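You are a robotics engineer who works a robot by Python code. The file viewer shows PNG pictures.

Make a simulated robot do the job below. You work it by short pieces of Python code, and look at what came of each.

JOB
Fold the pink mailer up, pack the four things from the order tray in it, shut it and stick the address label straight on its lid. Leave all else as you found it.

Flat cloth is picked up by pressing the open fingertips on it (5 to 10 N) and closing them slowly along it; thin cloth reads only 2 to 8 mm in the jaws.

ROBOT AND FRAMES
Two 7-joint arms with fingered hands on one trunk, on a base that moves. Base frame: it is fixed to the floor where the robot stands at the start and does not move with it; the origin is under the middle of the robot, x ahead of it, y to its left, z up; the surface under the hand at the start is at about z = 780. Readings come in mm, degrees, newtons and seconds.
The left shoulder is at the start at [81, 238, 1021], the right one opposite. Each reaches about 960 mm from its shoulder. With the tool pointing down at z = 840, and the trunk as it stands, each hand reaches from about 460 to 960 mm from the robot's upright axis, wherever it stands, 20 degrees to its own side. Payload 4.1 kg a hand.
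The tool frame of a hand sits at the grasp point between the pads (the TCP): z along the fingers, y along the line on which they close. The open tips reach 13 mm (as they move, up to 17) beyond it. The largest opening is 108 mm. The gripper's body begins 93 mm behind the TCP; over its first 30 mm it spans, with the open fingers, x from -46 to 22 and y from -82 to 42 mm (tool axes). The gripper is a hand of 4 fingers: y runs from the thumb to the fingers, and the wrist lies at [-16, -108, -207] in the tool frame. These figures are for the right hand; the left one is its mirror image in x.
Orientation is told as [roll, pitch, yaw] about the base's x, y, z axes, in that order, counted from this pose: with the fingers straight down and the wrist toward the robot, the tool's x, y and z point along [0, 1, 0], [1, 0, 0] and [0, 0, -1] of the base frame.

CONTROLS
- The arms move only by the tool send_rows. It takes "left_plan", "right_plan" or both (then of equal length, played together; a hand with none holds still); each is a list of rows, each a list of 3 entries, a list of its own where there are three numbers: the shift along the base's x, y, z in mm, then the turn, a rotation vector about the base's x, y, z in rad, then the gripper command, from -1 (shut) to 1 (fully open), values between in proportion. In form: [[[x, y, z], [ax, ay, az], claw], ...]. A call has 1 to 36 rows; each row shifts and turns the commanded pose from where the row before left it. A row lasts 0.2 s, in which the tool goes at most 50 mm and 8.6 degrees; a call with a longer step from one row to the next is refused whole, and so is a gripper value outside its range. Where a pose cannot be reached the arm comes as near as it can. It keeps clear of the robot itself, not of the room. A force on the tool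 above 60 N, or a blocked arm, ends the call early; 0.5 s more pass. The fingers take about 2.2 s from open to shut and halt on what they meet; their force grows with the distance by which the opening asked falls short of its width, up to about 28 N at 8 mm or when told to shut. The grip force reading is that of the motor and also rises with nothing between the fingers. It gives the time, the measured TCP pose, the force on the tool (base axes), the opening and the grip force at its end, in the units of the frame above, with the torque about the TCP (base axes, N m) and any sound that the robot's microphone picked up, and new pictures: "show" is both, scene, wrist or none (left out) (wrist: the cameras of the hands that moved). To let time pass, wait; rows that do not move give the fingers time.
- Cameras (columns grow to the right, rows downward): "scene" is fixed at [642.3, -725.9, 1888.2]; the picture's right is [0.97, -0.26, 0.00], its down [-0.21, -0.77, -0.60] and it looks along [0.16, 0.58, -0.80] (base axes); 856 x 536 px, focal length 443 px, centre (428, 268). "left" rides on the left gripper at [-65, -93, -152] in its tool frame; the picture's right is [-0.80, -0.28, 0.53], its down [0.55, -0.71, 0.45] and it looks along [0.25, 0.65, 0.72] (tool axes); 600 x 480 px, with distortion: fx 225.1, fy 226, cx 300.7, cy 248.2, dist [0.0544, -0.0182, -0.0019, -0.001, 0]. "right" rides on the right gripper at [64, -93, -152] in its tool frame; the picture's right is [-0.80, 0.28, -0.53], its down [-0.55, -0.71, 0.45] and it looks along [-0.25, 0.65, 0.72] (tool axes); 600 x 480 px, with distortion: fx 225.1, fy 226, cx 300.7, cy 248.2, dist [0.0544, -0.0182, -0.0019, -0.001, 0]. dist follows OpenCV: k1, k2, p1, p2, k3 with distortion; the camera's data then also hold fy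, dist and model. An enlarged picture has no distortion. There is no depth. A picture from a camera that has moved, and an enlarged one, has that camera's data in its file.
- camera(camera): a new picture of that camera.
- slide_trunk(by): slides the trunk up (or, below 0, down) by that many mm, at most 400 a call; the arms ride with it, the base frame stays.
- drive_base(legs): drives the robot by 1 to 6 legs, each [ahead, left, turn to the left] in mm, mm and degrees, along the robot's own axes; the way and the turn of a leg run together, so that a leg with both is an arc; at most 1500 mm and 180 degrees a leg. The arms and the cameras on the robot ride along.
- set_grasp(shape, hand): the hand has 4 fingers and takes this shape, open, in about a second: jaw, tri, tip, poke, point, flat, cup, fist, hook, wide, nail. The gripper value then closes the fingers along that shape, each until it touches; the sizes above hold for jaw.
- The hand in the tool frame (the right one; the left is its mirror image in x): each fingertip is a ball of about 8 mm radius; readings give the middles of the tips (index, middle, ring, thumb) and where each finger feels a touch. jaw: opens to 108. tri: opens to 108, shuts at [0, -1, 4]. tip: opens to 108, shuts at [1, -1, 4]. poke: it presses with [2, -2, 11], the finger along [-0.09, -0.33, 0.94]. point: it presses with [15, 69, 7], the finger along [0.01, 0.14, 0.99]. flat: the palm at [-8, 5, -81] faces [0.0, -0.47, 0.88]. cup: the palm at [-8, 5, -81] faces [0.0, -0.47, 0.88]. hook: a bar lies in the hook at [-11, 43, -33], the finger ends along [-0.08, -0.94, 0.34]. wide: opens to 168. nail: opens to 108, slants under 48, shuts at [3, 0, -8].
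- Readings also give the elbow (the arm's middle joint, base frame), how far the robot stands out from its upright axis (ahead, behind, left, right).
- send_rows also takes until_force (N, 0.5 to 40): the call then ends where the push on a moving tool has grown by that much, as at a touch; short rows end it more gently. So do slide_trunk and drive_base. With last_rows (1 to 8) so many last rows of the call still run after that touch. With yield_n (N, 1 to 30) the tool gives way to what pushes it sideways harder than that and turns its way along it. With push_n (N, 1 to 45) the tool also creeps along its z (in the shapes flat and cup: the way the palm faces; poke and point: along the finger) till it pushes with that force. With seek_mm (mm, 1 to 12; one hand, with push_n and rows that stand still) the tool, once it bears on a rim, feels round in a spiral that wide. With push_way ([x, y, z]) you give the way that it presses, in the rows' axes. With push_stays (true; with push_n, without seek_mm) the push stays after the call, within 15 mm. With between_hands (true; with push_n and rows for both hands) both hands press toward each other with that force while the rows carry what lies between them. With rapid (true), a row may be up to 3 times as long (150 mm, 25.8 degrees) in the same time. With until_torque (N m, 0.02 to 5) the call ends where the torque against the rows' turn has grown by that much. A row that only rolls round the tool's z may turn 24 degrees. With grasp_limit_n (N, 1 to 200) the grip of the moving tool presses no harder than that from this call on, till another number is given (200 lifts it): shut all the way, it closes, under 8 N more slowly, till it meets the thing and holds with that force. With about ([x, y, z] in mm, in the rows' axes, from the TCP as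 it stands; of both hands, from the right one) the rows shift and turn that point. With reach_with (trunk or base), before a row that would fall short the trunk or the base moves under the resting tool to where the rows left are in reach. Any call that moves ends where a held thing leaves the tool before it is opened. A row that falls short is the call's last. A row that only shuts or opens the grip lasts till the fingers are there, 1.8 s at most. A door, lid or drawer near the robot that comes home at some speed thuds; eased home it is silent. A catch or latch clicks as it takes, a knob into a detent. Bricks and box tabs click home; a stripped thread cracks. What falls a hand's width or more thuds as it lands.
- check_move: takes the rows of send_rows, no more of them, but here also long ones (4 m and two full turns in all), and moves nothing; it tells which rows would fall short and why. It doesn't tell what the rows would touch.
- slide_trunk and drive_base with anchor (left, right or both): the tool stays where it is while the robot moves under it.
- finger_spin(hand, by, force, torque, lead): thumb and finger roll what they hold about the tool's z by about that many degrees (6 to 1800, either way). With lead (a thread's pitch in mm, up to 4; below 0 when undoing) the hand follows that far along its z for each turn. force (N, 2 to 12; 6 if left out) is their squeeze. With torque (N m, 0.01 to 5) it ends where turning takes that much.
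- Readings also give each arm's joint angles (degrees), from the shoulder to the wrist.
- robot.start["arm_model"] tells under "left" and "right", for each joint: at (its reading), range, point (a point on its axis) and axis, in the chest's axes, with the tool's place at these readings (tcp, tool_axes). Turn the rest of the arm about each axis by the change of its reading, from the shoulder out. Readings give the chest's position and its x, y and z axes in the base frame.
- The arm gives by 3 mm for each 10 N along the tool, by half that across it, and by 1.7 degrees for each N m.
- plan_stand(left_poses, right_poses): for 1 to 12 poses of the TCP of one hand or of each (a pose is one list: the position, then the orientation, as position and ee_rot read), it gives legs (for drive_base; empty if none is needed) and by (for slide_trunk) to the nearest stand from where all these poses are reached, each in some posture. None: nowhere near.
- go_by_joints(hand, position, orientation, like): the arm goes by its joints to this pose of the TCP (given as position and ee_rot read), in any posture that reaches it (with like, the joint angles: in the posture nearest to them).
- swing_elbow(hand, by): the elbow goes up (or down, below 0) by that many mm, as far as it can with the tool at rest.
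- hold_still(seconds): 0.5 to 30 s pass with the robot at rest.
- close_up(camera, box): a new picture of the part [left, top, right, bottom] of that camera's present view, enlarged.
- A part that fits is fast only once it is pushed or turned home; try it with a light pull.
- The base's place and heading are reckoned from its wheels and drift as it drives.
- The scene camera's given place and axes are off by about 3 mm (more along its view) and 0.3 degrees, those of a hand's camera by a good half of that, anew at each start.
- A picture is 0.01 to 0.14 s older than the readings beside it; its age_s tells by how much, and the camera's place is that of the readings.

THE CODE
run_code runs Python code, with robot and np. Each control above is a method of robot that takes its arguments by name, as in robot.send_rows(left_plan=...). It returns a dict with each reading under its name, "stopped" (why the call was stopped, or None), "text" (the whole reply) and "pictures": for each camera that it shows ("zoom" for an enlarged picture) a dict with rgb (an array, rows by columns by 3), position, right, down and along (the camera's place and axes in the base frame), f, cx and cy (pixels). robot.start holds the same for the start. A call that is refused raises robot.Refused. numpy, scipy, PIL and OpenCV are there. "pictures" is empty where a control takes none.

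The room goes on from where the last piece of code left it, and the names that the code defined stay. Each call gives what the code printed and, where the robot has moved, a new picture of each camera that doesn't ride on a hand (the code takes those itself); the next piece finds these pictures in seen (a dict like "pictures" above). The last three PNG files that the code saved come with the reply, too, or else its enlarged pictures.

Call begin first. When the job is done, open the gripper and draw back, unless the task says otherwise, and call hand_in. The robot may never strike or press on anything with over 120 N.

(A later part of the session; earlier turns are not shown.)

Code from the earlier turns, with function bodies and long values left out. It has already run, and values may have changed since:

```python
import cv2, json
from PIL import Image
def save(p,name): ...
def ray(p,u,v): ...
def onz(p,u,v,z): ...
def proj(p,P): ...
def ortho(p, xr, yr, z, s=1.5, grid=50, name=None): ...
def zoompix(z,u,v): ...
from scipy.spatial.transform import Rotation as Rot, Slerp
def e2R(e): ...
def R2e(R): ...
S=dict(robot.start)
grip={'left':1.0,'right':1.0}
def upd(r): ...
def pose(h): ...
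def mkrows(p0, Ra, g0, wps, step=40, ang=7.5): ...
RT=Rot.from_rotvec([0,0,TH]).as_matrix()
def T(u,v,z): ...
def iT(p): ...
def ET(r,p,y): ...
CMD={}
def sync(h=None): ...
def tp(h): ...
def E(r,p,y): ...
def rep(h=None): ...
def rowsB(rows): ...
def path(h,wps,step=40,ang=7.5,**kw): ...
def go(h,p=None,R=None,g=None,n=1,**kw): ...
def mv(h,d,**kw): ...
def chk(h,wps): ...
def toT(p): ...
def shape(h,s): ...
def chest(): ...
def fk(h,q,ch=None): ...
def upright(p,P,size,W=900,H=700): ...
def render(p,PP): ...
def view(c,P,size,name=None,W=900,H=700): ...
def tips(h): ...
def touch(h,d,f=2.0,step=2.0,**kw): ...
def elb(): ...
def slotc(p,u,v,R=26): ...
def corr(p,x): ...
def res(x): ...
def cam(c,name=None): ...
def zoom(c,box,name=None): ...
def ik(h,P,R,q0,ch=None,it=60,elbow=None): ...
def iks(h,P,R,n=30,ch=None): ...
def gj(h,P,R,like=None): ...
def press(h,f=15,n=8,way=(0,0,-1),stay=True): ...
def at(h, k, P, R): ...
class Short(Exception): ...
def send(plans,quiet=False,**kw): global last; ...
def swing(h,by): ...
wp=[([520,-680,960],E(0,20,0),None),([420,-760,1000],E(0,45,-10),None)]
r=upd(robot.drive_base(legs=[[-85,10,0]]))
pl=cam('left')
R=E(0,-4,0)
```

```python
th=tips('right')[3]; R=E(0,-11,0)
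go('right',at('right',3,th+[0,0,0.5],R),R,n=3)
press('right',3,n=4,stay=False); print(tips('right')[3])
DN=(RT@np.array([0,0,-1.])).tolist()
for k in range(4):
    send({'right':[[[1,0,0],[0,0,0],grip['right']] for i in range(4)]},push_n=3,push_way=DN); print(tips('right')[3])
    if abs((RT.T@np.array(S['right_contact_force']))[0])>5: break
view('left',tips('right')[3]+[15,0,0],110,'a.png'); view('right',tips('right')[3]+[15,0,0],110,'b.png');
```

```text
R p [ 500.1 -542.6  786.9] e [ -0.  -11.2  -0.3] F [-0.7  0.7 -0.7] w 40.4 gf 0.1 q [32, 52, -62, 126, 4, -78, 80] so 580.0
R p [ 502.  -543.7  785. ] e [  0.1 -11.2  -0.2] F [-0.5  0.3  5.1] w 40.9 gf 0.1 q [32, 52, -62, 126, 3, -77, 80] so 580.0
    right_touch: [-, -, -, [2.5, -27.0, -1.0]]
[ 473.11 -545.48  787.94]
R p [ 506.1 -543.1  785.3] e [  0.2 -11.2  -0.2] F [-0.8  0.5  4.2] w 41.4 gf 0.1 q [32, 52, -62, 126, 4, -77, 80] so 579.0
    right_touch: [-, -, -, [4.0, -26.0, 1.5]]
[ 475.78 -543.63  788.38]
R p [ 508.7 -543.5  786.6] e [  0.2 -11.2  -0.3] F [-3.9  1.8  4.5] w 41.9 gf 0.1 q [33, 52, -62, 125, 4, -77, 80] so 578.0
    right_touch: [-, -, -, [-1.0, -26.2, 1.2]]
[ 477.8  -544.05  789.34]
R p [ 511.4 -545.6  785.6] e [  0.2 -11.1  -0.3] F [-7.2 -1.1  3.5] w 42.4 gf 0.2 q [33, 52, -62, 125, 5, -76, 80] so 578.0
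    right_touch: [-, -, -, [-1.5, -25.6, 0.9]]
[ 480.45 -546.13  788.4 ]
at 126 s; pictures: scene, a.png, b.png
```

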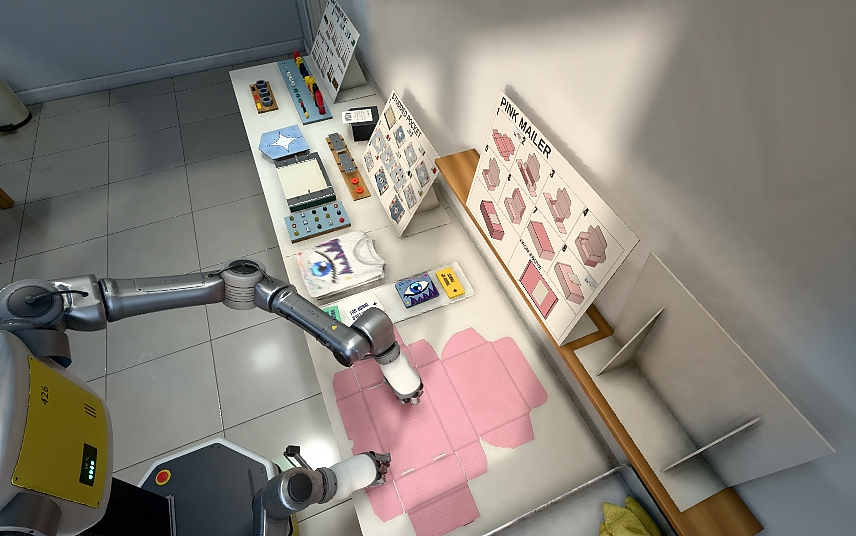

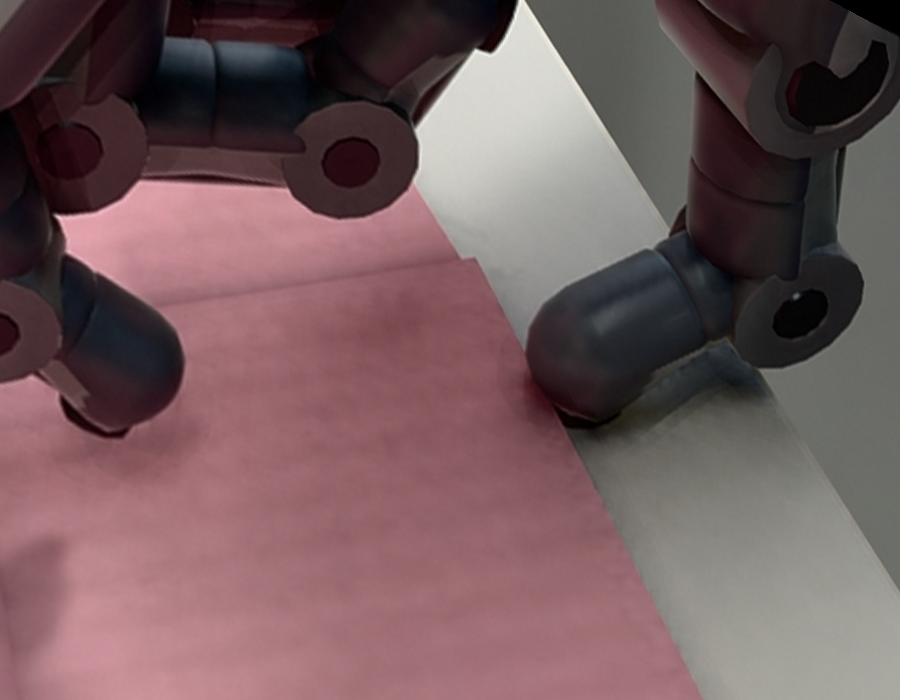

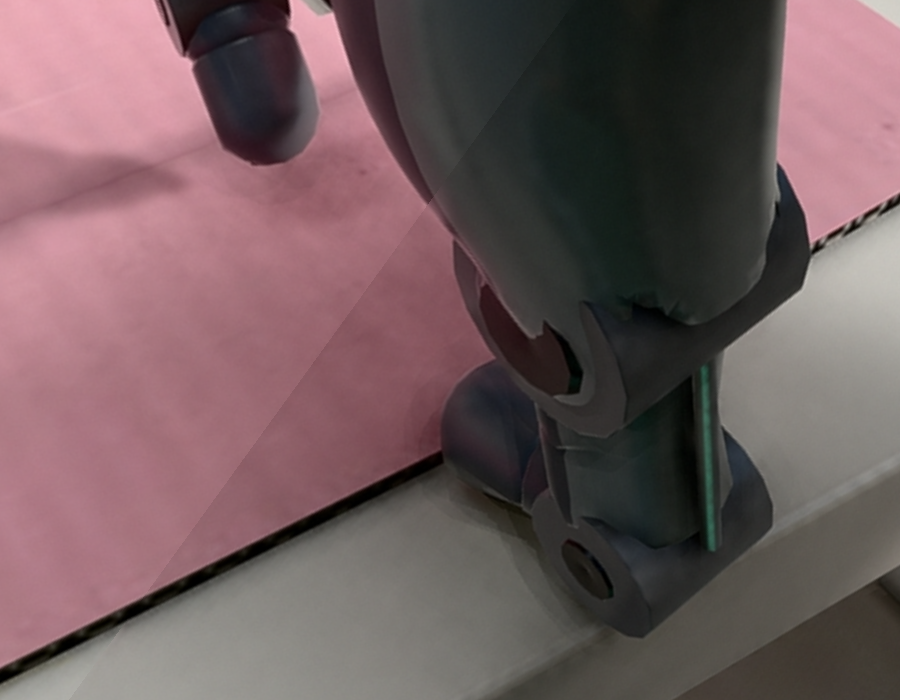

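```python
def arc(h,c,axis,deg,n,turn=0.0,k=None,dr=0,pt=None):
    # move tip k (or TCP) round the line (c,axis); hand turns by the share 'turn'
    p,R=CMD[h]; off=np.zeros(3) if k is None else np.array(S[h+'_fingertips'][k])
    if pt is not None: off=np.array(pt,float)
    P=p+R@off; c=np.array(c,float); a=np.array(axis,float); a/=np.linalg.norm(a)
    ax=a*((P-c)@a); rad=P-c-ax; wps=[]
    for i in range(1,n+1):
        t=np.radians(deg)*i/n; Q=Rot.from_rotvec(a*t).as_matrix(); Ri=Rot.from_rotvec(a*t*turn).as_matrix()@R
        Pi=c+ax+Q@rad*(1+dr*i/n/np.linalg.norm(rad)); wps.append((Pi-Ri@off,Ri,None))
    return wps
path('right',arc('right',[554,0,781],[0,1,0],12,8,0.3,3,dr=-1)); print(tips('right')[3])
view('left',tips('right')[3]+[15,0,0],140,'a.png'); view('right',tips('right')[3]+[15,0,0],140,'b.png');
```

```text
R p [ 518.  -542.4  797.7] e [-0.2 -7.7 -0.2] F [-0.   0.4  1. ] w 40.3 gf 0.0 q [36, 52, -61, 125, 12, -78, 78] so 576.0
[ 488.78 -543.71  802.24]
at 128 s; pictures: scene, a.png, b.png
```

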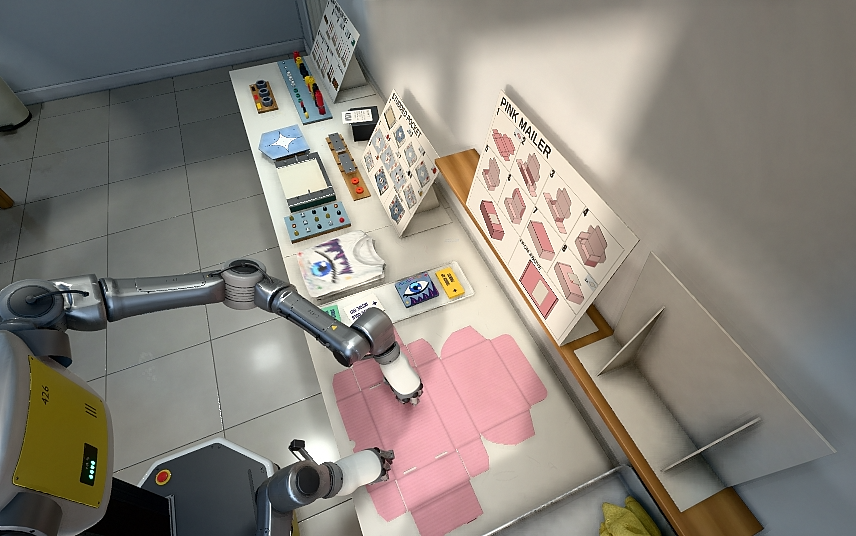

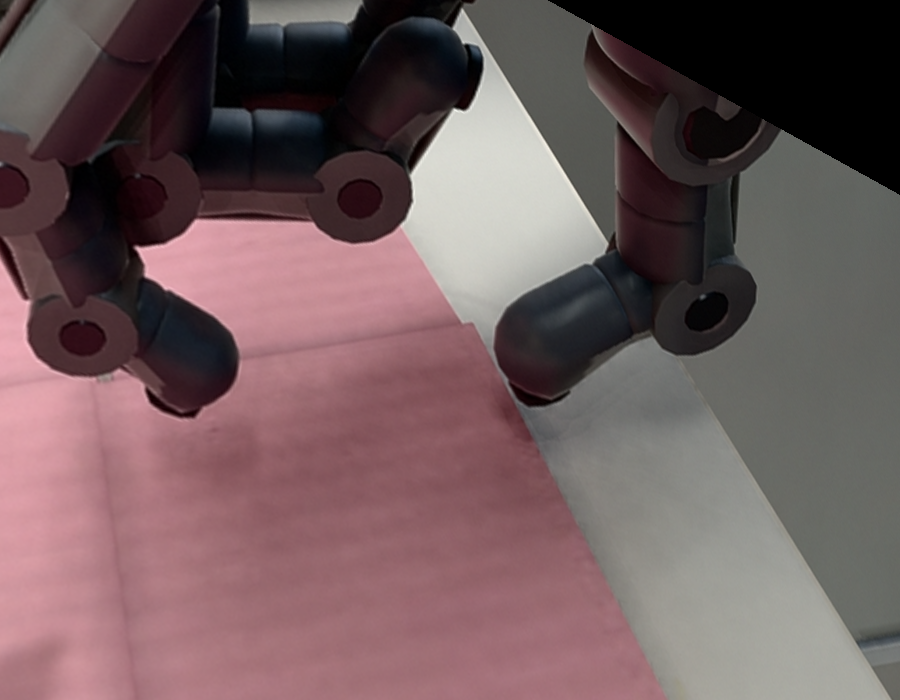

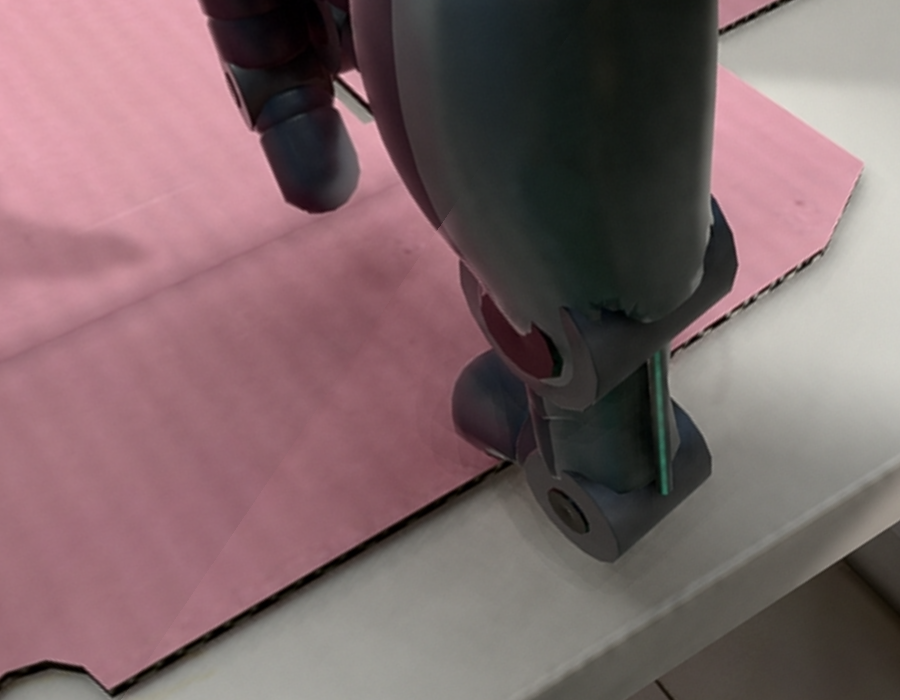

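```python
go('right',[520,-620,900],E(0,0,0))
go('left',[630,-340,900],E(0,0,-55))
BOX=dict(u=630.,v=-463.,yaw=1.5,z=780.5,tilt=0.,F=0,B=0,lid=0,tuck=0,dL=0,dR=0,eFL=0,eFR=0,eBL=0,eBR=0,sL=0,sR=0,tL=0,tR=0,iL=0,iR=0)
def Hm(R=np.eye(3),t=(0,0,0)):
    M=np.eye(4); M[:3,:3]=R; M[:3,3]=t; return M
def rz(d): return Rot.from_euler('z',d,degrees=True).as_matrix()
def ry(d): return Rot.from_euler('y',d,degrees=True).as_matrix()
def rx(d): return Rot.from_euler('x',d,degrees=True).as_matrix()
def child(M,t,zdeg,ang): return M@Hm(rz(zdeg),t)@Hm(ry(-ang))
def rect(L,w,w2=None): w2=w2 or w; return [(0,-w),(L,-w2),(L,w2),(0,w)]
def frames(B):
    F={}; M=Hm(rz(B['yaw'])@ry(-B['tilt']),(B['u'],B['v'],B['z']))
    F['floor']=(M,[(-76.5,-117),(76.5,-117),(76.5,117),(-76.5,117)])
    F['F']=(child(M,(-76.5,0,0),180,B['F']),rect(68.5,115)); F['B']=(child(M,(76.5,0,0),0,B['B']),rect(69,115))
    F['lid']=(child(F['B'][0],(69,0,0),0,B['lid']),rect(148,106.5))
    F['tuck']=(child(F['lid'][0],(148,0,0),0,B['tuck']),[(0,-101),(48,-101),(59,-96),(63,-85),(63,85),(59,96),(48,101),(0,101)])
    for s,n in((1,'L'),(-1,'R')):
        F['d'+n]=(child(F['lid'][0],(0,s*106.5,0),s*90,B['d'+n]),[(x,-s*y) for x,y in[(0,2),(12,6),(35,26),(59,64),(59,122),(0,140)]])
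        ear=[(0,2.5),(72,2.5),(72,52),(48,64),(0,66.5)]
        F['eB'+n]=(child(F['B'][0],(0,s*115,0),s*90,B['eB'+n]),[(x,-s*y) for x,y in ear])
        F['eF'+n]=(child(F['F'][0],(0,-s*115,0),-s*90,B['eF'+n]),[(x,s*y) for x,y in ear])
        F['s'+n]=(child(M,(0,s*117,0),s*90,B['s'+n]),rect(70,77))
        F['t'+n]=(child(F['s'+n][0],(70,0,0),0,B['t'+n]),rect(8,73))
        F['i'+n]=(child(F['t'+n][0],(8,0,0),0,B['i'+n]),[(0,-73),(66,-71),(66,-54),(69,-54),(69,-28),(66,-28),(66,28),(69,28),(69,54),(66,54),(66,71),(0,73)])
    for k,(a,b) in enumerate([(41,111.5),(-41,111.5),(41,-111.5),(-41,-111.5)]):
        F['slot%d'%k]=(M,[(a-15.5,b-2.5),(a+15.5,b-2.5),(a+15.5,b+2.5),(a-15.5,b+2.5)])
    return F
def pw(name,x,y,z=0,B=None): return (frames(B or BOX)[name][0]@np.array([x,y,z,1.]))[:3]
def polys(B): return {k:np.array([(M@[x,y,0,1])[:3] for x,y in P]) for k,(M,P) in frames(B).items()}
def draw(im,fn,B,col=(0,255,0),only=None):
    im=np.ascontiguousarray(im.copy())
    for k,P in polys(B).items():
        if only and k not in only: continue
        for i in range(len(P)):
            seg=fn(np.linspace(P[i],P[(i+1)%len(P)],8))
            if np.isfinite(seg).all() and np.abs(seg).max()<5000: cv2.polylines(im,[(seg*16).astype(np.int32)],False,col,1,cv2.LINE_AA,4)
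    return im
def ov(p,name,B=None,only=None):
    Image.fromarray(draw(p['rgb'],lambda P:proj(p,P),B or BOX,only=only)).save(name)
def ovo(p,xr,yr,s,name,B=None,z=780.5):
    im=ortho(p,xr,yr,z,s,50); o=np.array(p['position'])
    def fn(P):
        Q=o+(P-o)*((z-o[2])/(P[:,2]-o[2]))[:,None]
        return np.stack([(yr[1]-Q[:,1])*s,(xr[1]-Q[:,0])*s],-1)
    Image.fromarray(draw(im,fn,B or BOX)).save(name)
pl=cam('left'); pr=cam('right')
ovo(pl,(430,1030),(-760,-160),1.6,'a.png'); ovo(pr,(430,1030),(-760,-160),1.6,'b.png')
```

```text
R p [ 523.8 -619.6  898.8] e [-0.3 -0.2  0.3] F [ 0.1  0.1 -0.4] w 40.6 gf 0.0 q [43, 67, -50, 130, 40, -79, 70] so 627.0
!! off by left [ -0.    0.9 -10.6]
L p [ 630.  -339.1  889.4] e [  0.1   0.4 -55.2] F [ 0.5 -0.7  0.3] w 0.0 gf 0.1 q [62, 34, -52, 95, 63, -67, 11] so 629.0
at 132 s; pictures: scene, a.png, b.png
```

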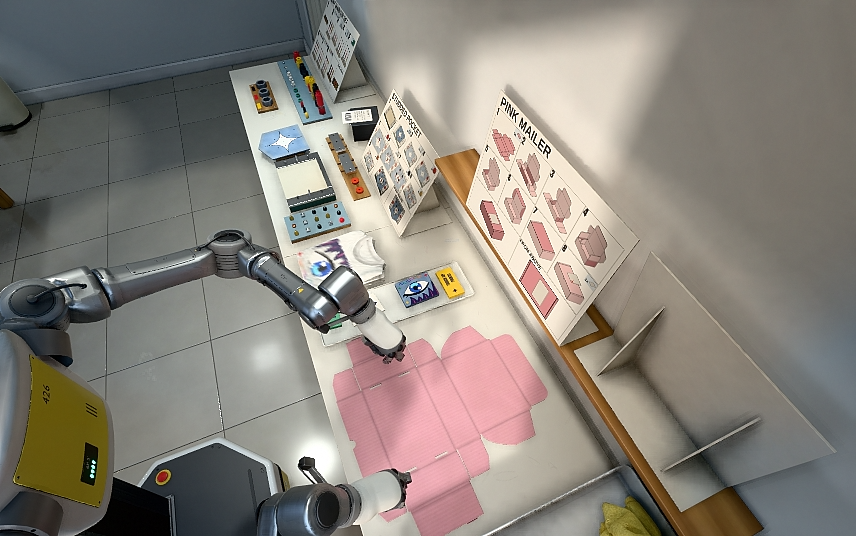

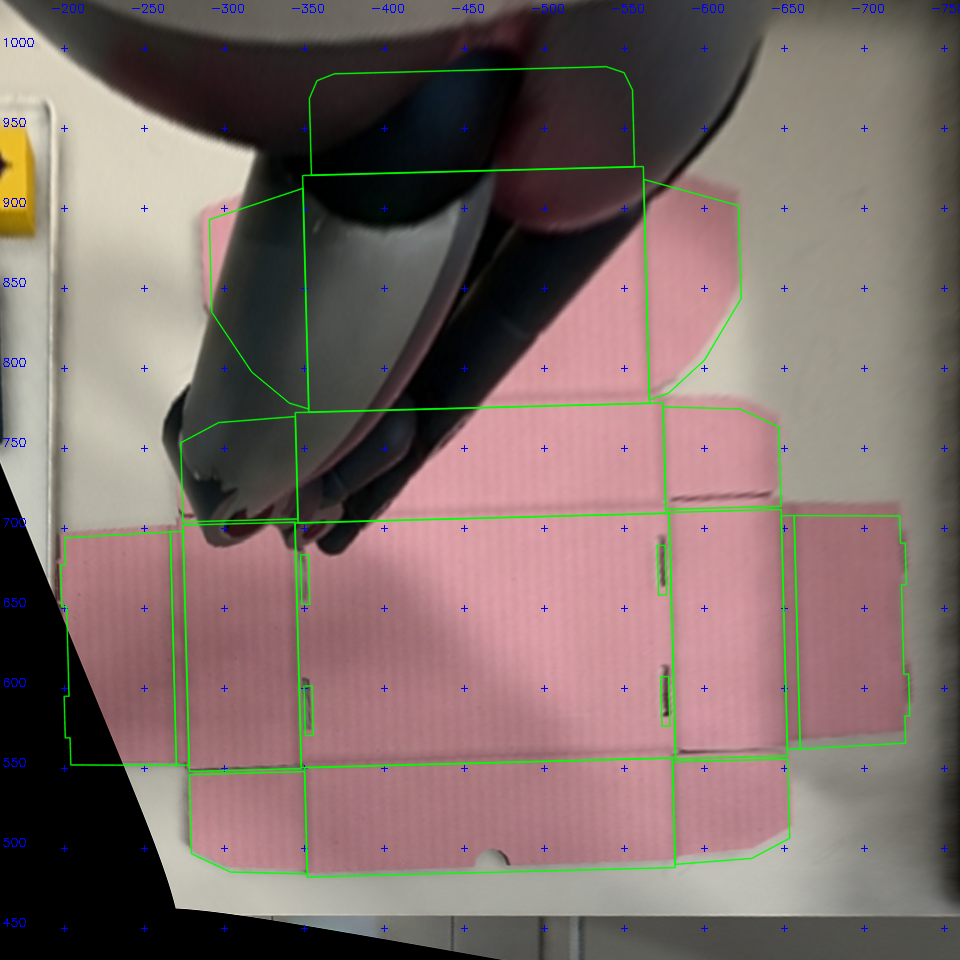

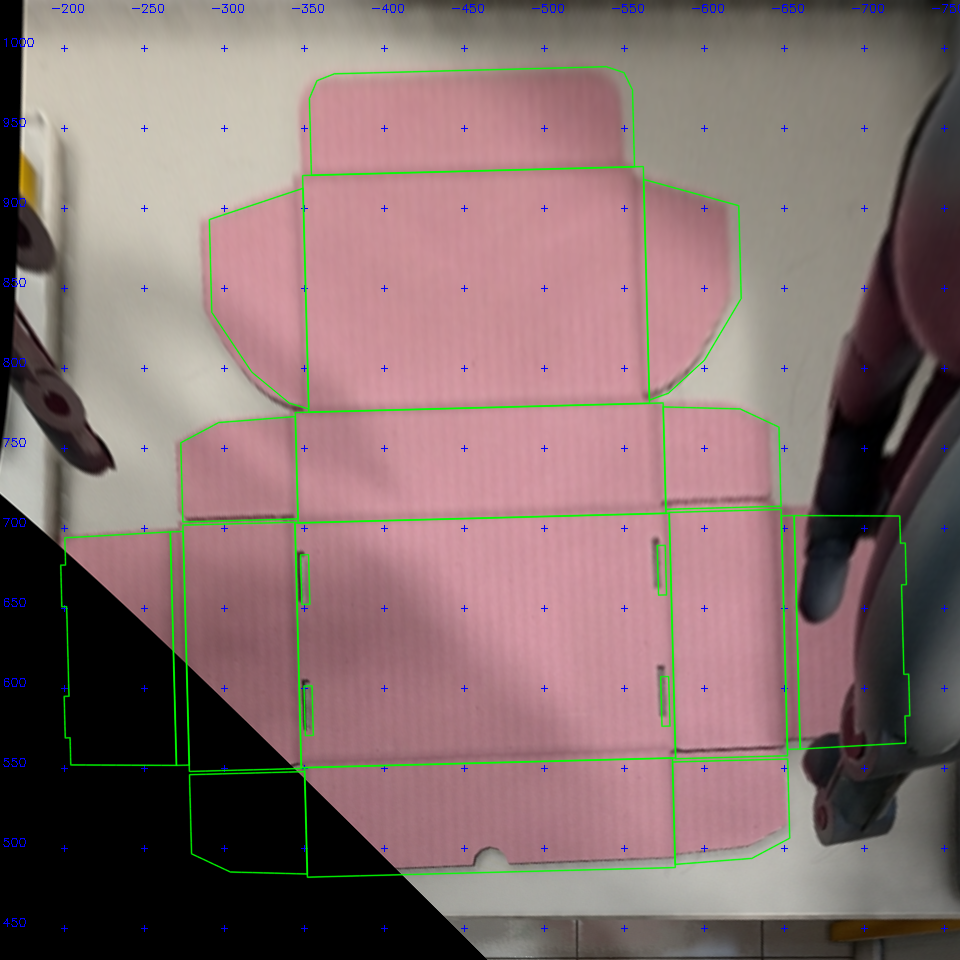

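```python
BOX.update(u=633.5,v=-461.5,yaw=2.0)
sync(); shape('right','poke')
def both(wl,wr,step=40,ang=7.5,**kw):
    pl={}
    for h,w in(('left',wl),('right',wr)):
        p,R=CMD[h]; pl[h]=mkrows(p,R,grip[h],w,step,ang)
    return send(pl,**kw)
def lift(h,dz=40,d=None):
    r=mv(h,d if d is not None else [0,0,dz],quiet=True); sync(h); rep(h)
go('left',[650,-390,802],E(0,0,-45)); go('right',[652,-535,802],E(0,0,45)); elb()
touch('left',[0,0,-15],2); touch('right',[0,0,-15],2)
Z=lambda h,n:[[[0,0,0],[0,0,0],grip[h]] for i in range(n)]
send({'left':Z('left',5),'right':Z('right',5)},push_n=6,push_way=DN)
n=7
send({'left':[[[-35/n,-3/n,0],[0,0,0],1]]*n,'right':[[[-40/n,-3/n,0],[0,0,0],1]]*n},push_n=6,push_way=DN)
BOX.update(u=596,v=-464.5,yaw=0)
ovo(cam('scene'),(330,1030),(-760,-160),1.2,'a.png')
```

```text
right poke [[1.2, 5.3, 4.8], [-10.0, -3.5, -45.2], [-26.5, -8.0, -57.1], [6.0, -1.5, -40.8]] None
L p [ 650.8 -393.3  800.7] e [ -0.3   0.1 -44.8] F [-0.7  0.4 -0.5] w 0.0 gf 0.1 q [58, 23, -57, 84, 48, -60, 21] so 629.0
R p [ 651.1 -533.9  802.1] e [ 0.2 -0.2 45. ] F [-0.1 -1.   1.3] w 0.0 gf 0.1 q [55, 50, -60, 93, 68, -49, 8] so 543.0
elbows [354. -48. 978.] [ 300. -815. 1037.] [784.0, 289.0, 378.0, 543.0]
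>> ["stopped in row 5 (left hand): the force on the tool changed by as much as was asked; the commanded pose now lies on the row's line, as far along as th"]
L p [ 650.2 -391.2  795.5] e [ -0.3  -0.2 -44.8] F [-0.7 -0.1  1.4] w 0.0 gf 0.1 q [57, 23, -57, 84, 47, -60, 21] so 543.0
    left_touch: [[-5.1, 3.8, 12.2], -, -, -]
>> ["stopped in row 7 (right hand): the force on the tool changed by as much as was asked; the commanded pose now lies on the row's line, as far along as t"]
R p [ 650.8 -533.9  795. ] e [ 0.2 -0.2 45. ] F [0.2 0.1 0.1] w 0.0 gf 0.1 q [54, 49, -60, 93, 67, -49, 7] so 542.0
    right_touch: [[5.4, 4.5, 12.3], -, -, -]
L p [ 650.3 -391.   795. ] e [ -0.1  -0.4 -44.7] F [-0.5  1.   7. ] w 0.0 gf 0.1 q [57, 23, -57, 83, 47, -59, 21] so 541.0
    left_touch: [[-5.4, 2.5, 12.1], -, -, -]
R p [ 650.7 -534.3  795.2] e [ 0.2 -0.5 44.9] F [0.2 1.1 6.8] w 0.0 gf 0.1 q [54, 49, -60, 92, 67, -48, 7] so 541.0
    right_touch: [[5.5, 3.1, 12.1], -, -, -]
L p [ 615.6 -393.8  794.1] e [  0.   -0.5 -44.7] F [1.1 0.  5.3] w 0.0 gf 0.0 q [54, 24, -58, 91, 43, -62, 26] so 565.0
    left_touch: [[-5.1, 4.1, 11.2], -, -, -]
R p [ 610.  -537.8  792.6] e [ 0.3 -0.2 44.8] F [1.  0.9 2.2] w 0.0 gf 0.1 q [50, 53, -59, 102, 62, -49, 13] so 565.0
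    right_touch: [[7.0, -5.4, 8.9], -, -, -]
at 144 s; pictures: scene, a.png
```

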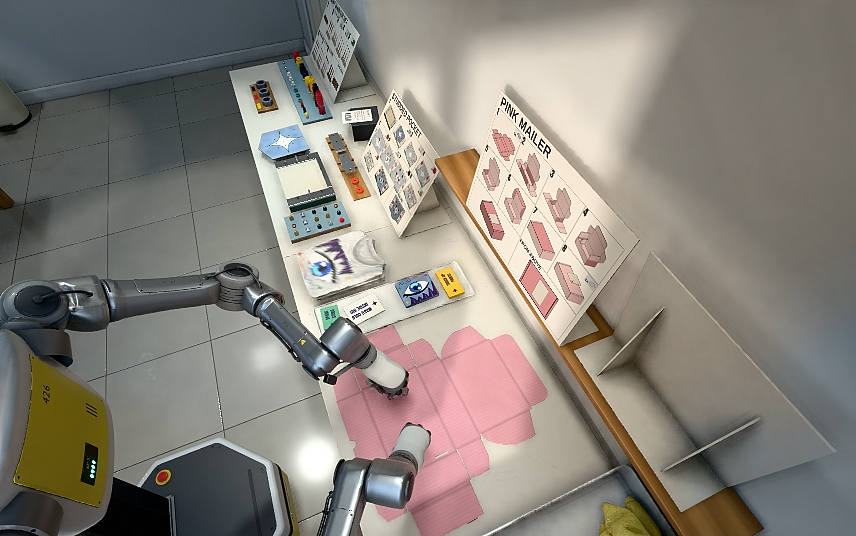

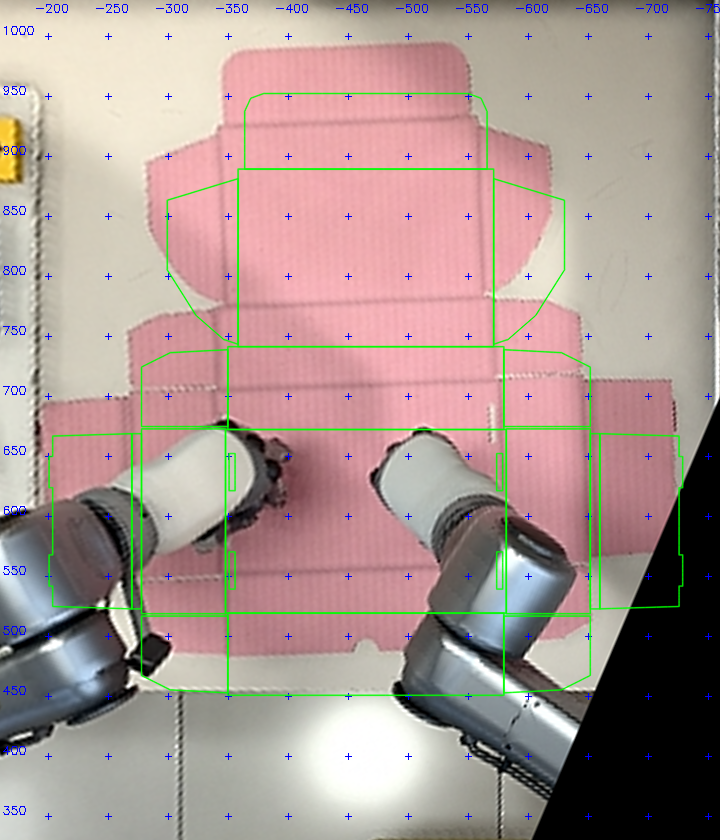

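```python
BOX.update(u=633.5,v=-461.5,yaw=2.0)
send({'left':[[[0,0,10],[0,0,0],1]]*2,'right':[[[0,0,10],[0,0,0],1]]*2},quiet=True); sync()
def EY(yaw,pitch=0,roll=0): return E(roll,pitch,yaw)
go('left',[650,-390,800],EY(-45,-28)); go('right',[652,-535,800],EY(45,-28)); elb()
touch('left',[0,0,-15],2); touch('right',[0,0,-15],2)
send({'left':Z('left',5),'right':Z('right',5)},push_n=5,push_way=DN)
n=7
send({'left':[[[-35/n,-3/n,0],[0,0,0],1]]*n,'right':[[[-40/n,-3/n,0],[0,0,0],1]]*n},push_n=5,push_way=DN)
BOX.update(u=596,v=-464.5,yaw=0)
ovo(cam('scene'),(330,1030),(-760,-160),1.2,'a.png')
```

```text
L p [ 652.4 -390.7  800.4] e [  0.2 -27.8 -45. ] F [-0.1  0.2  0.1] w 0.0 gf 0.1 q [40, 24, -50, 92, 25, -34, 24] so 568.0
R p [ 651.6 -536.2  799.9] e [ -0.2 -28.   45.4] F [1.6 0.3 0.3] w 0.0 gf 0.1 q [39, 52, -52, 98, 61, -19, 2] so 583.0
elbows [278.  -8. 895.] [ 229. -851.  983.] [767.0, 289.0, 420.0, 583.0]
>> ["stopped in row 7 (left hand): the force on the tool changed by as much as was asked; the commanded pose now lies on the row's line, as far along as th"]
L p [ 650.3 -391.   792. ] e [  0.2 -27.9 -45. ] F [-0.8  0.2  1.9] w 0.0 gf 0.1 q [40, 24, -50, 91, 24, -34, 23] so 583.0
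    left_touch: [[-3.1, -4.1, 8.8], -, -, -]
>> ["stopped in row 7 (right hand): the force on the tool changed by as much as was asked; the commanded pose now lies on the row's line, as far along as t"]
R p [ 652.7 -534.7  791.9] e [ -0.2 -28.   45.4] F [-0.  -1.   1.2] w 0.0 gf 0.0 q [39, 52, -52, 97, 61, -18, 1] so 581.0
    right_touch: [[2.8, -3.3, 9.5], -, -, -]
L p [ 647.2 -389.7  791.2] e [  0.2 -28.1 -45. ] F [-2.6  2.1  5.8] w 0.0 gf 0.1 q [40, 24, -50, 90, 24, -33, 23] so 580.0
    left_touch: [[-4.1, 3.8, 11.5], -, -, -]
R p [ 652.4 -534.8  791.3] e [ -0.3 -28.2  45.4] F [-0.1 -1.2  5.8] w 0.0 gf 0.1 q [39, 52, -53, 97, 61, -18, 1] so 580.0
    right_touch: [[4.0, 2.2, 10.0], -, -, -]
L p [ 615.6 -393.8  792.1] e [  0.3 -28.1 -45. ] F [ 2.  -0.1  4.6] w 0.0 gf 0.0 q [36, 24, -50, 97, 20, -37, 25] so 596.0
    left_touch: [[-5.1, 4.2, 11.6], -, -, -]
R p [ 613.2 -537.4  791.2] e [ -0.1 -28.3  45.2] F [ 2.6 -0.1  5.2] w 0.0 gf 0.1 q [31, 53, -48, 104, 53, -21, 6] so 596.0
    right_touch: [[3.9, 1.9, 9.7], -, -, -]
at 154 s; pictures: scene, a.png
```

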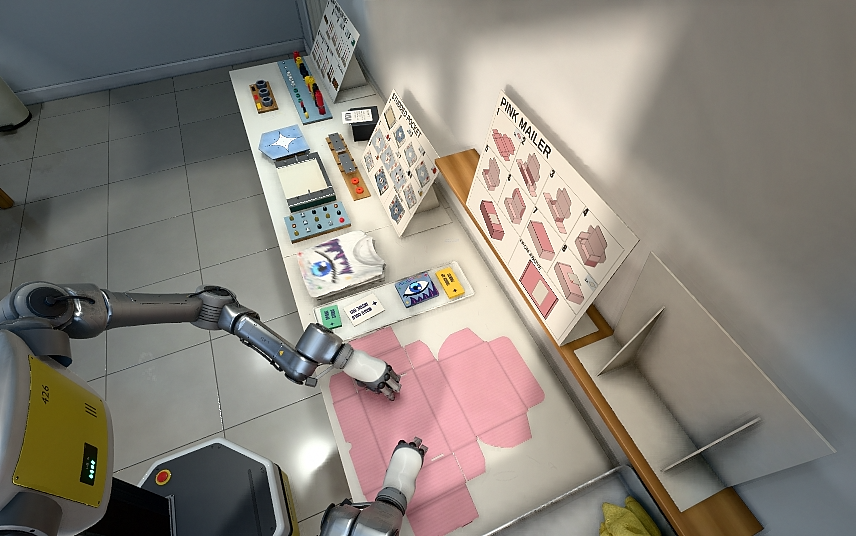

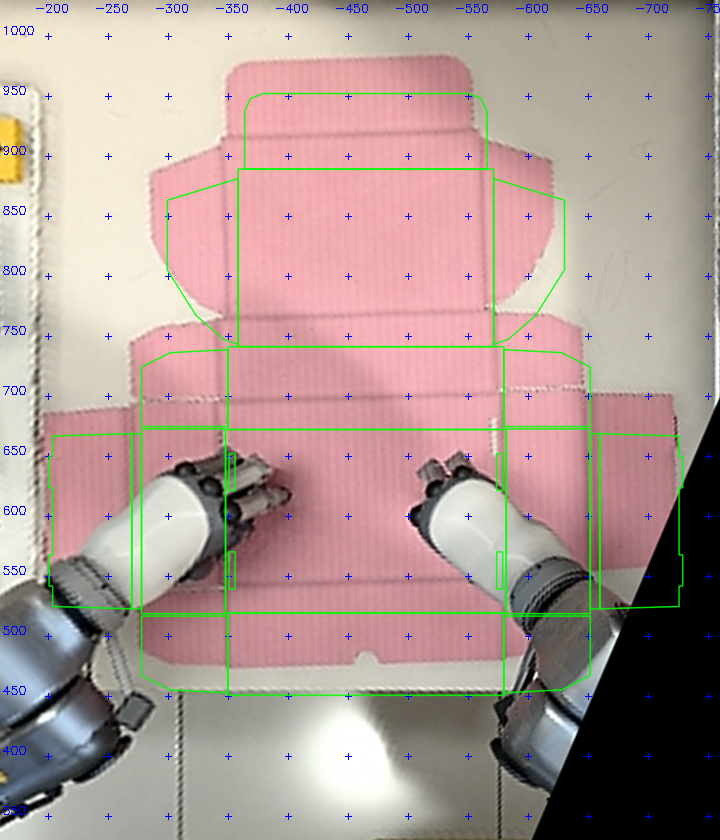

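```python
send({'left':[[[0,0,20],[0,0,0],1]]*2,'right':[[[0,0,20],[0,0,0],1]]*2},quiet=True); sync()
shape('left','point'); shape('right','point')
PT={'left':np.array([-15,69,-1.]),'right':np.array([15,69,-1.])}
def ptp(h,P,R): return np.array(P,float)-R@PT[h]
RL=EY(-45,-10); RR=EY(45,-10)
go('left',ptp('left',[640,-390,797],RL),RL); go('right',ptp('right',[642,-535,797],RR),RR); elb()
print(S['left_fingertips'],S['right_fingertips'])
touch('left',[0,0,-15],2); touch('right',[0,0,-15],2)
send({'left':Z('left',5),'right':Z('right',5)},push_n=4,push_way=DN)
print(tips('left'),tips('right'))
n=7
send({'left':[[[-30/n,-3/n,0],[0,0,0],1]]*n,'right':[[[-34/n,-3/n,0],[0,0,0],1]]*n},push_n=4,push_way=DN)
BOX.update(u=592,v=-464.5,yaw=0)
ovo(cam('scene'),(330,1030),(-760,-160),1.2,'a.png')
```

```text
left point [[-14.3, 66.0, 2.5], [9.6, -9.3, -54.7], [26.4, -11.7, -61.9], [-10.9, 35.7, -28.9]] None
right point [[15.5, 67.2, 1.2], [-11.5, -8.1, -58.9], [-26.7, -12.1, -61.1], [10.8, 36.5, -29.2]] None
L p [ 603.2 -330.2  784.4] e [ -0.  -10.1 -44.9] F [-0.6  0.1 -0.4] w 103.6 gf 0.0 q [43, 33, -53, 102, 37, -53, 24] so 604.0
R p [ 604.  -591.2  787.6] e [  0.3 -10.2  45.1] F [-0.2 -1.2 -0.2] w 0.0 gf 0.1 q [42, 60, -54, 104, 66, -36, 4] so 610.0
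elbows [288.  38. 930.] [ 223. -880. 1024.] [726.0, 289.0, 466.0, 610.0]
[[-15.5, 66.8, 0.3], [11.1, -7.4, -61.0], [26.3, -10.0, -67.3], [-10.8, 34.0, -28.8]] [[13.5, 64.8, 3.6], [-10.8, -8.5, -61.5], [-27.1, -10.3, -67.8], [11.4, 33.6, -27.3]]
>> ["stopped in row 6 (left hand): the force on the tool changed by as much as was asked; the commanded pose now lies on the row's line, as far along as th"]
L p [ 602.2 -330.2  777.4] e [  0.  -10.3 -44.8] F [0.2 0.8 1.4] w 0.0 gf 0.0 q [43, 33, -54, 101, 36, -52, 24] so 610.0
    left_touch: [[-14.5, 65.8, 5.8], -, -, -]
>> ["stopped in row 6 (right hand): the force on the tool changed by as much as was asked; the commanded pose now lies on the row's line, as far along as t"]
R p [ 604.1 -590.8  780.4] e [  0.2 -10.1  45.1] F [-0.5  0.1  0.5] w 103.7 gf 0.2 q [41, 60, -55, 103, 65, -35, 4] so 609.0
L p [ 602.8 -328.8  775.7] e [ -0.  -10.5 -44.9] F [-0.   1.2  3.1] w 0.0 gf 0.2 q [42, 32, -54, 101, 36, -52, 24] so 607.0
    left_touch: [[-14.6, 67.5, 6.1], -, -, -]
R p [ 603.2 -590.7  775.3] e [  0.1 -10.5  45.3] F [-1.2 -0.6  3.3] w 0.1 gf 0.1 q [41, 59, -55, 103, 65, -35, 4] so 607.0
    right_touch: [[15.0, 66.8, 5.3], -, -, -]
[[ 639.59 -386.44  788.17]
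 [ 597.64 -307.93  834.33]
 [ 605.74 -294.55  840.05]
 [ 615.17 -356.32  810.21]] [[ 639.59 -531.23  787.29]
 [ 597.23 -612.29  834.2 ]
 [ 606.77 -625.84  840.04]
 [ 615.14 -563.69  809.72]]
L p [ 572.5 -331.6  775.6] e [  0.  -10.7 -44.8] F [1.3 0.3 4.6] w 0.0 gf 0.1 q [39, 33, -54, 106, 32, -54, 26] so 623.0
    left_touch: [[-15.7, 67.0, 5.3], -, -, -]
R p [ 569.4 -593.2  775.9] e [  0.1 -10.7  45.1] F [ 1.6 -0.   4.1] w 104.1 gf 0.1 q [36, 62, -53, 109, 60, -34, 8] so 623.0
    right_touch: [[15.2, 66.9, 4.7], -, -, -]
at 167 s; pictures: scene, a.png
```

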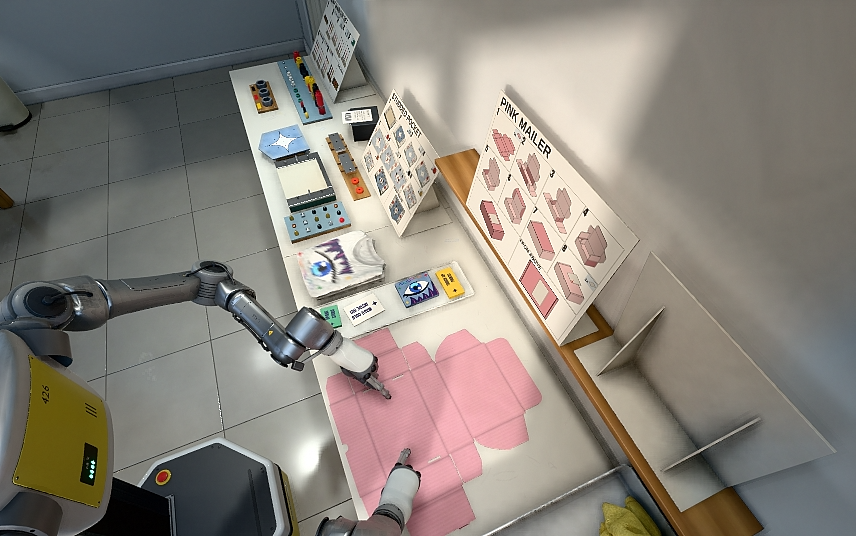

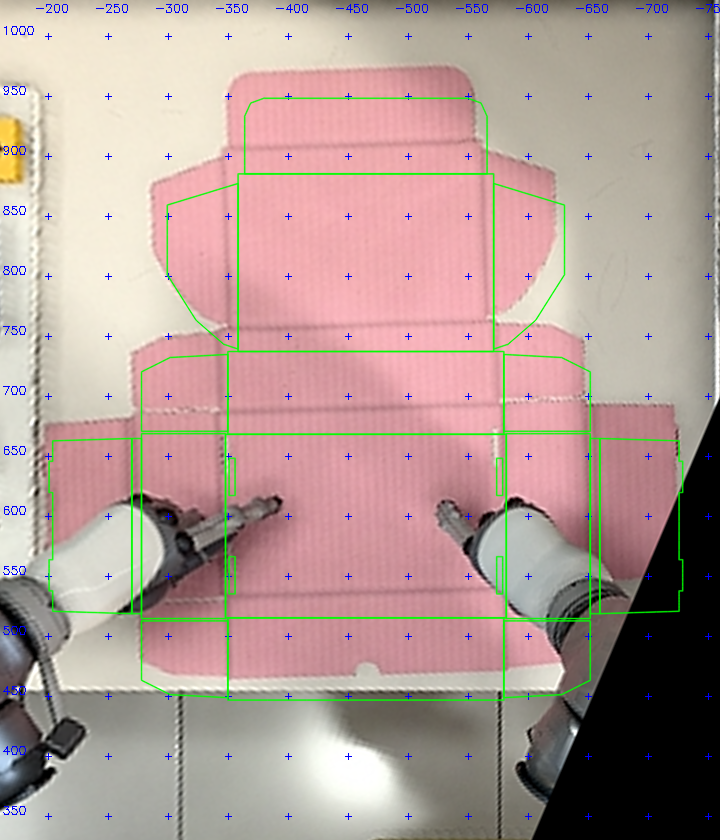

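```python
PT={'left':np.array([-14.7,66.5,1.]),'right':np.array([14.7,66.5,1.])}
send({'left':[[[0,0,20],[0,0,0],1]]*2,'right':[[[0,0,20],[0,0,0],1]]*2},quiet=True); sync()
RL=EY(-15,0); RR=EY(15,0)
go('left',ptp('left',[715,-240,830],RL),RL); go('right',ptp('right',[720,-675,830],RR),RR); elb()
BOX.update(u=614,v=-462,yaw=1.3)
ovo(cam('left'),(430,1030),(-760,-160),1.5,'a.png');ovo(cam('right'),(430,1030),(-760,-160),1.5,'b.png')
```

```text
L p [ 653.  -205.9  827.8] e [ -0.4   0.1 -14.6] F [0.6 0.5 0.6] w 0.0 gf 0.1 q [46, 36, -45, 99, 35, -74, 42] so 630.0
R p [ 659.1 -706.8  831.9] e [ 0.1  0.2 15. ] F [ 0.6 -0.1  0.2] w 0.0 gf 0.0 q [46, 61, -50, 94, 57, -54, 29] so 609.0
elbows [297.  54. 958.] [ 236. -882. 1046.] [805.0, 289.0, 489.0, 609.0]
at 172 s; pictures: scene, a.png, b.png
```

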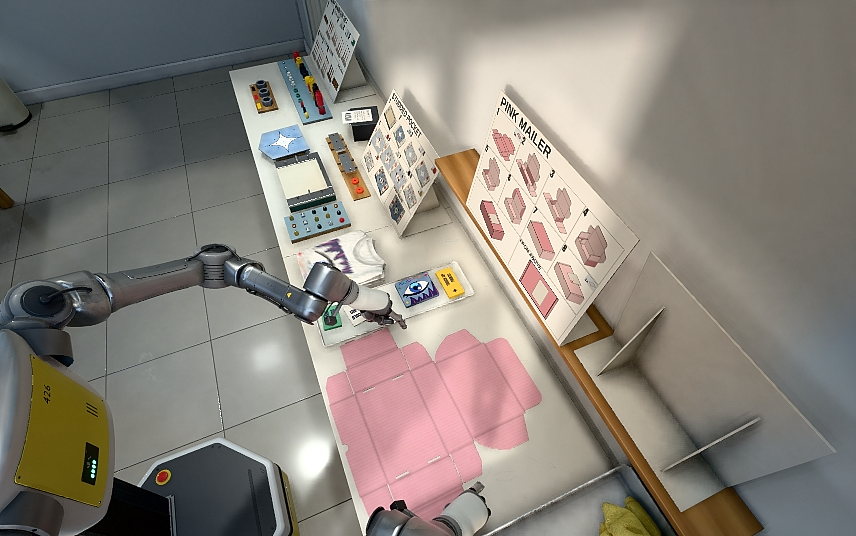

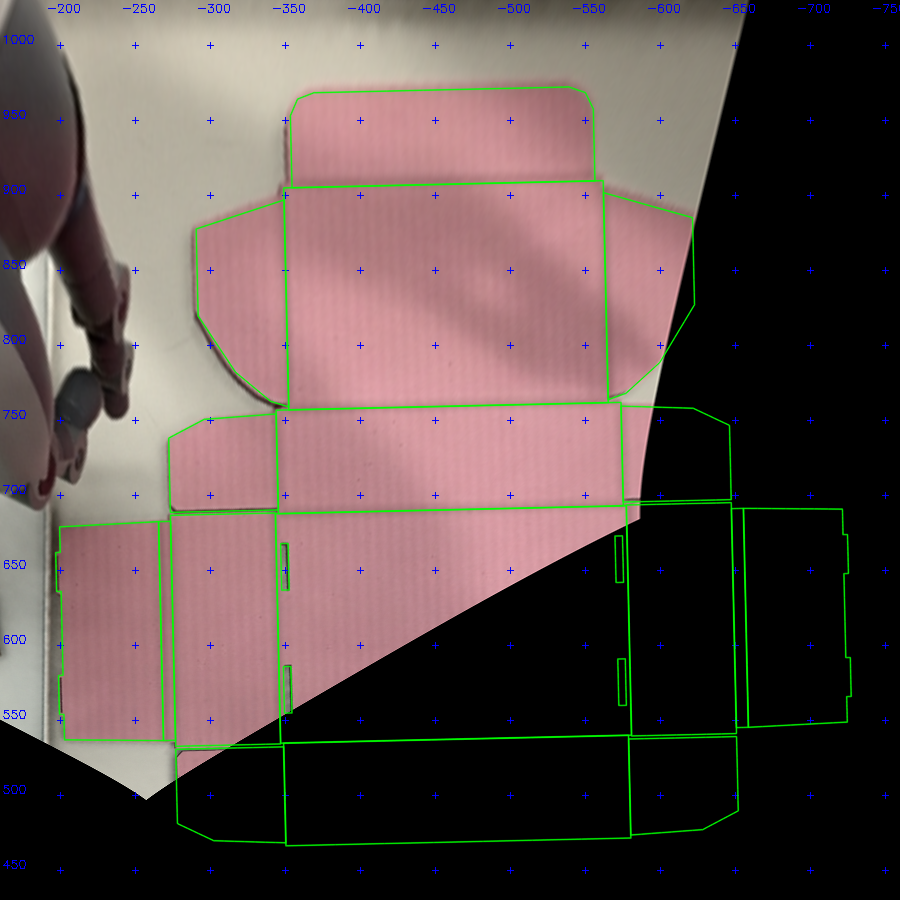

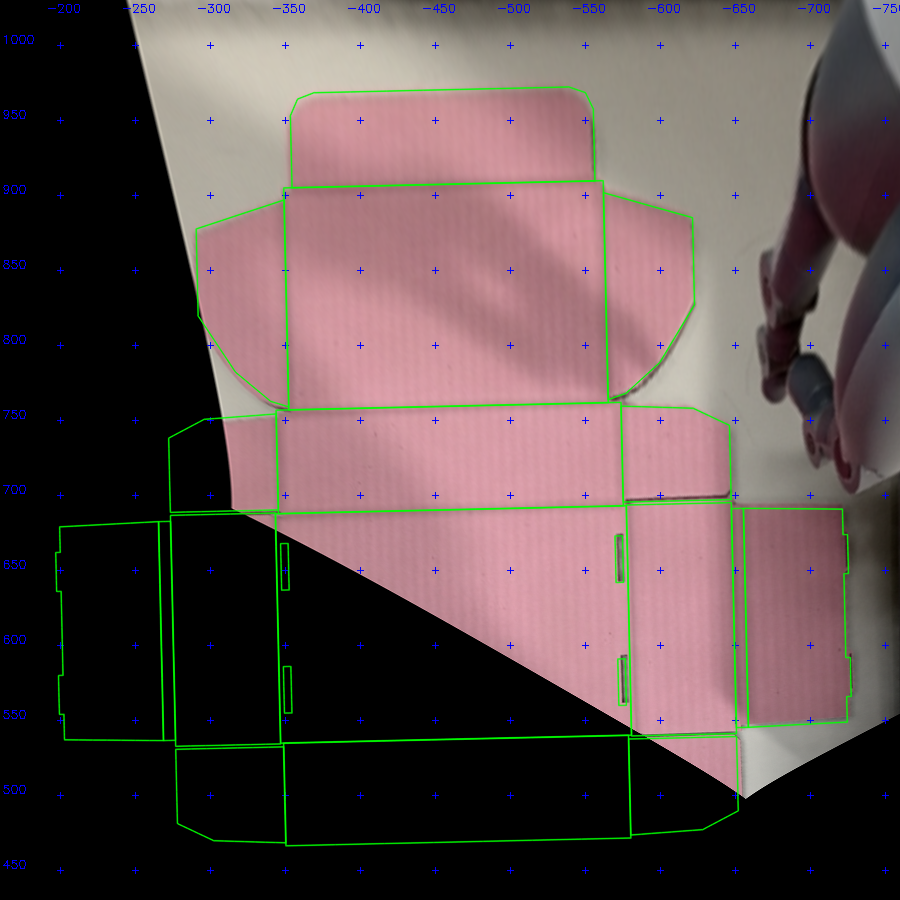

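```python
RL=EY(0,5); RR=EY(0,5)
go('left',ptp('left',[703,-243,795],RL),RL); go('right',ptp('right',[708,-671,795],RR),RR); elb()
touch('left',[0,0,-15],2); touch('right',[0,0,-15],2)
send({'left':Z('left',4),'right':Z('right',4)},push_n=3,push_way=DN)
print(tips('left')[0],tips('right')[0])
tl,tr=tips('left')[0],tips('right')[0]; n=12
send({'left':[[[(655-tl[0])/n,0,0],[0,0,0],1]]*n,'right':[[[(655-tr[0])/n,0,0],[0,0,0],1]]*n},push_n=3,push_way=DN)
print(tips('left')[0],tips('right')[0])
BOX.update(u=578,v=-462,yaw=0)
ovo(cam('scene'),(330,1030),(-760,-160),1.2,'a.png')
```

```text
L p [ 635.4 -227.   801.1] e [-0.   4.8  0.2] F [-0.6 -0.   0.5] w 0.0 gf 0.0 q [46, 31, -47, 96, 28, -85, 58] so 609.0
R p [ 640.9 -686.5  802.5] e [-0.3  5.   0.2] F [0.2 0.2 0.6] w 0.0 gf 0.1 q [45, 56, -51, 97, 46, -64, 49] so 593.0
elbows [305.  22. 937.] [ 245. -862. 1022.] [792.0, 289.0, 451.0, 593.0]
>> ["stopped in row 7 (left hand): the force on the tool changed by as much as was asked; the commanded pose now lies on the row's line, as far along as th"]
L p [ 635.7 -227.5  792.1] e [0.1 4.7 0.1] F [ 0.1 -0.   0.1] w 0.0 gf 0.0 q [46, 30, -48, 96, 27, -83, 58] so 593.0
    left_touch: [[-14.8, 68.6, 6.9], -, -, -]
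>> ["stopped in row 8 (right hand): the force on the tool changed by as much as was asked; the commanded pose now lies on the row's line, as far along as t"]
R p [ 639.8 -686.7  792.7] e [-0.2  4.8  0.1] F [-0.  -0.8  0.7] w 0.0 gf 0.0 q [44, 56, -51, 96, 45, -64, 49] so 592.0
    right_touch: [[14.5, 67.5, 7.4], -, -, -]
L p [ 636.6 -228.8  791.6] e [-0.1  4.4  0. ] F [-0.6  0.3  2.5] w 0.0 gf 0.1 q [46, 30, -48, 96, 27, -83, 58] so 591.0
    left_touch: [[-15.6, 72.4, 5.7], -, -, -]
R p [ 640.5 -688.6  791.3] e [-0.2  4.7  0.1] F [-0.3 -0.3  3. ] w 103.8 gf 0.0 q [44, 56, -51, 96, 44, -63, 49] so 591.0
    right_touch: [[16.4, 71.0, 5.5], -, -, -]
[ 704.45 -243.17  785.8 ] [ 708.76 -673.36  785.44]
L p [ 586.3 -228.3  791.8] e [-0.1  4.3  0. ] F [0.6 0.3 3.9] w 103.5 gf 0.1 q [41, 32, -48, 106, 24, -88, 61] so 618.0
    left_touch: [[-16.1, 72.0, 6.1], -, -, -]
R p [ 588.5 -687.   790.5] e [-0.2  4.5  0.2] F [0.4 0.2 3.4] w 103.8 gf 0.2 q [38, 61, -50, 107, 41, -65, 54] so 618.0
    right_touch: [[16.7, 70.2, 5.5], -, -, -]
[ 653.28 -242.95  786.69] [ 655.27 -671.97  784.79]
at 182 s; pictures: scene, a.png
```

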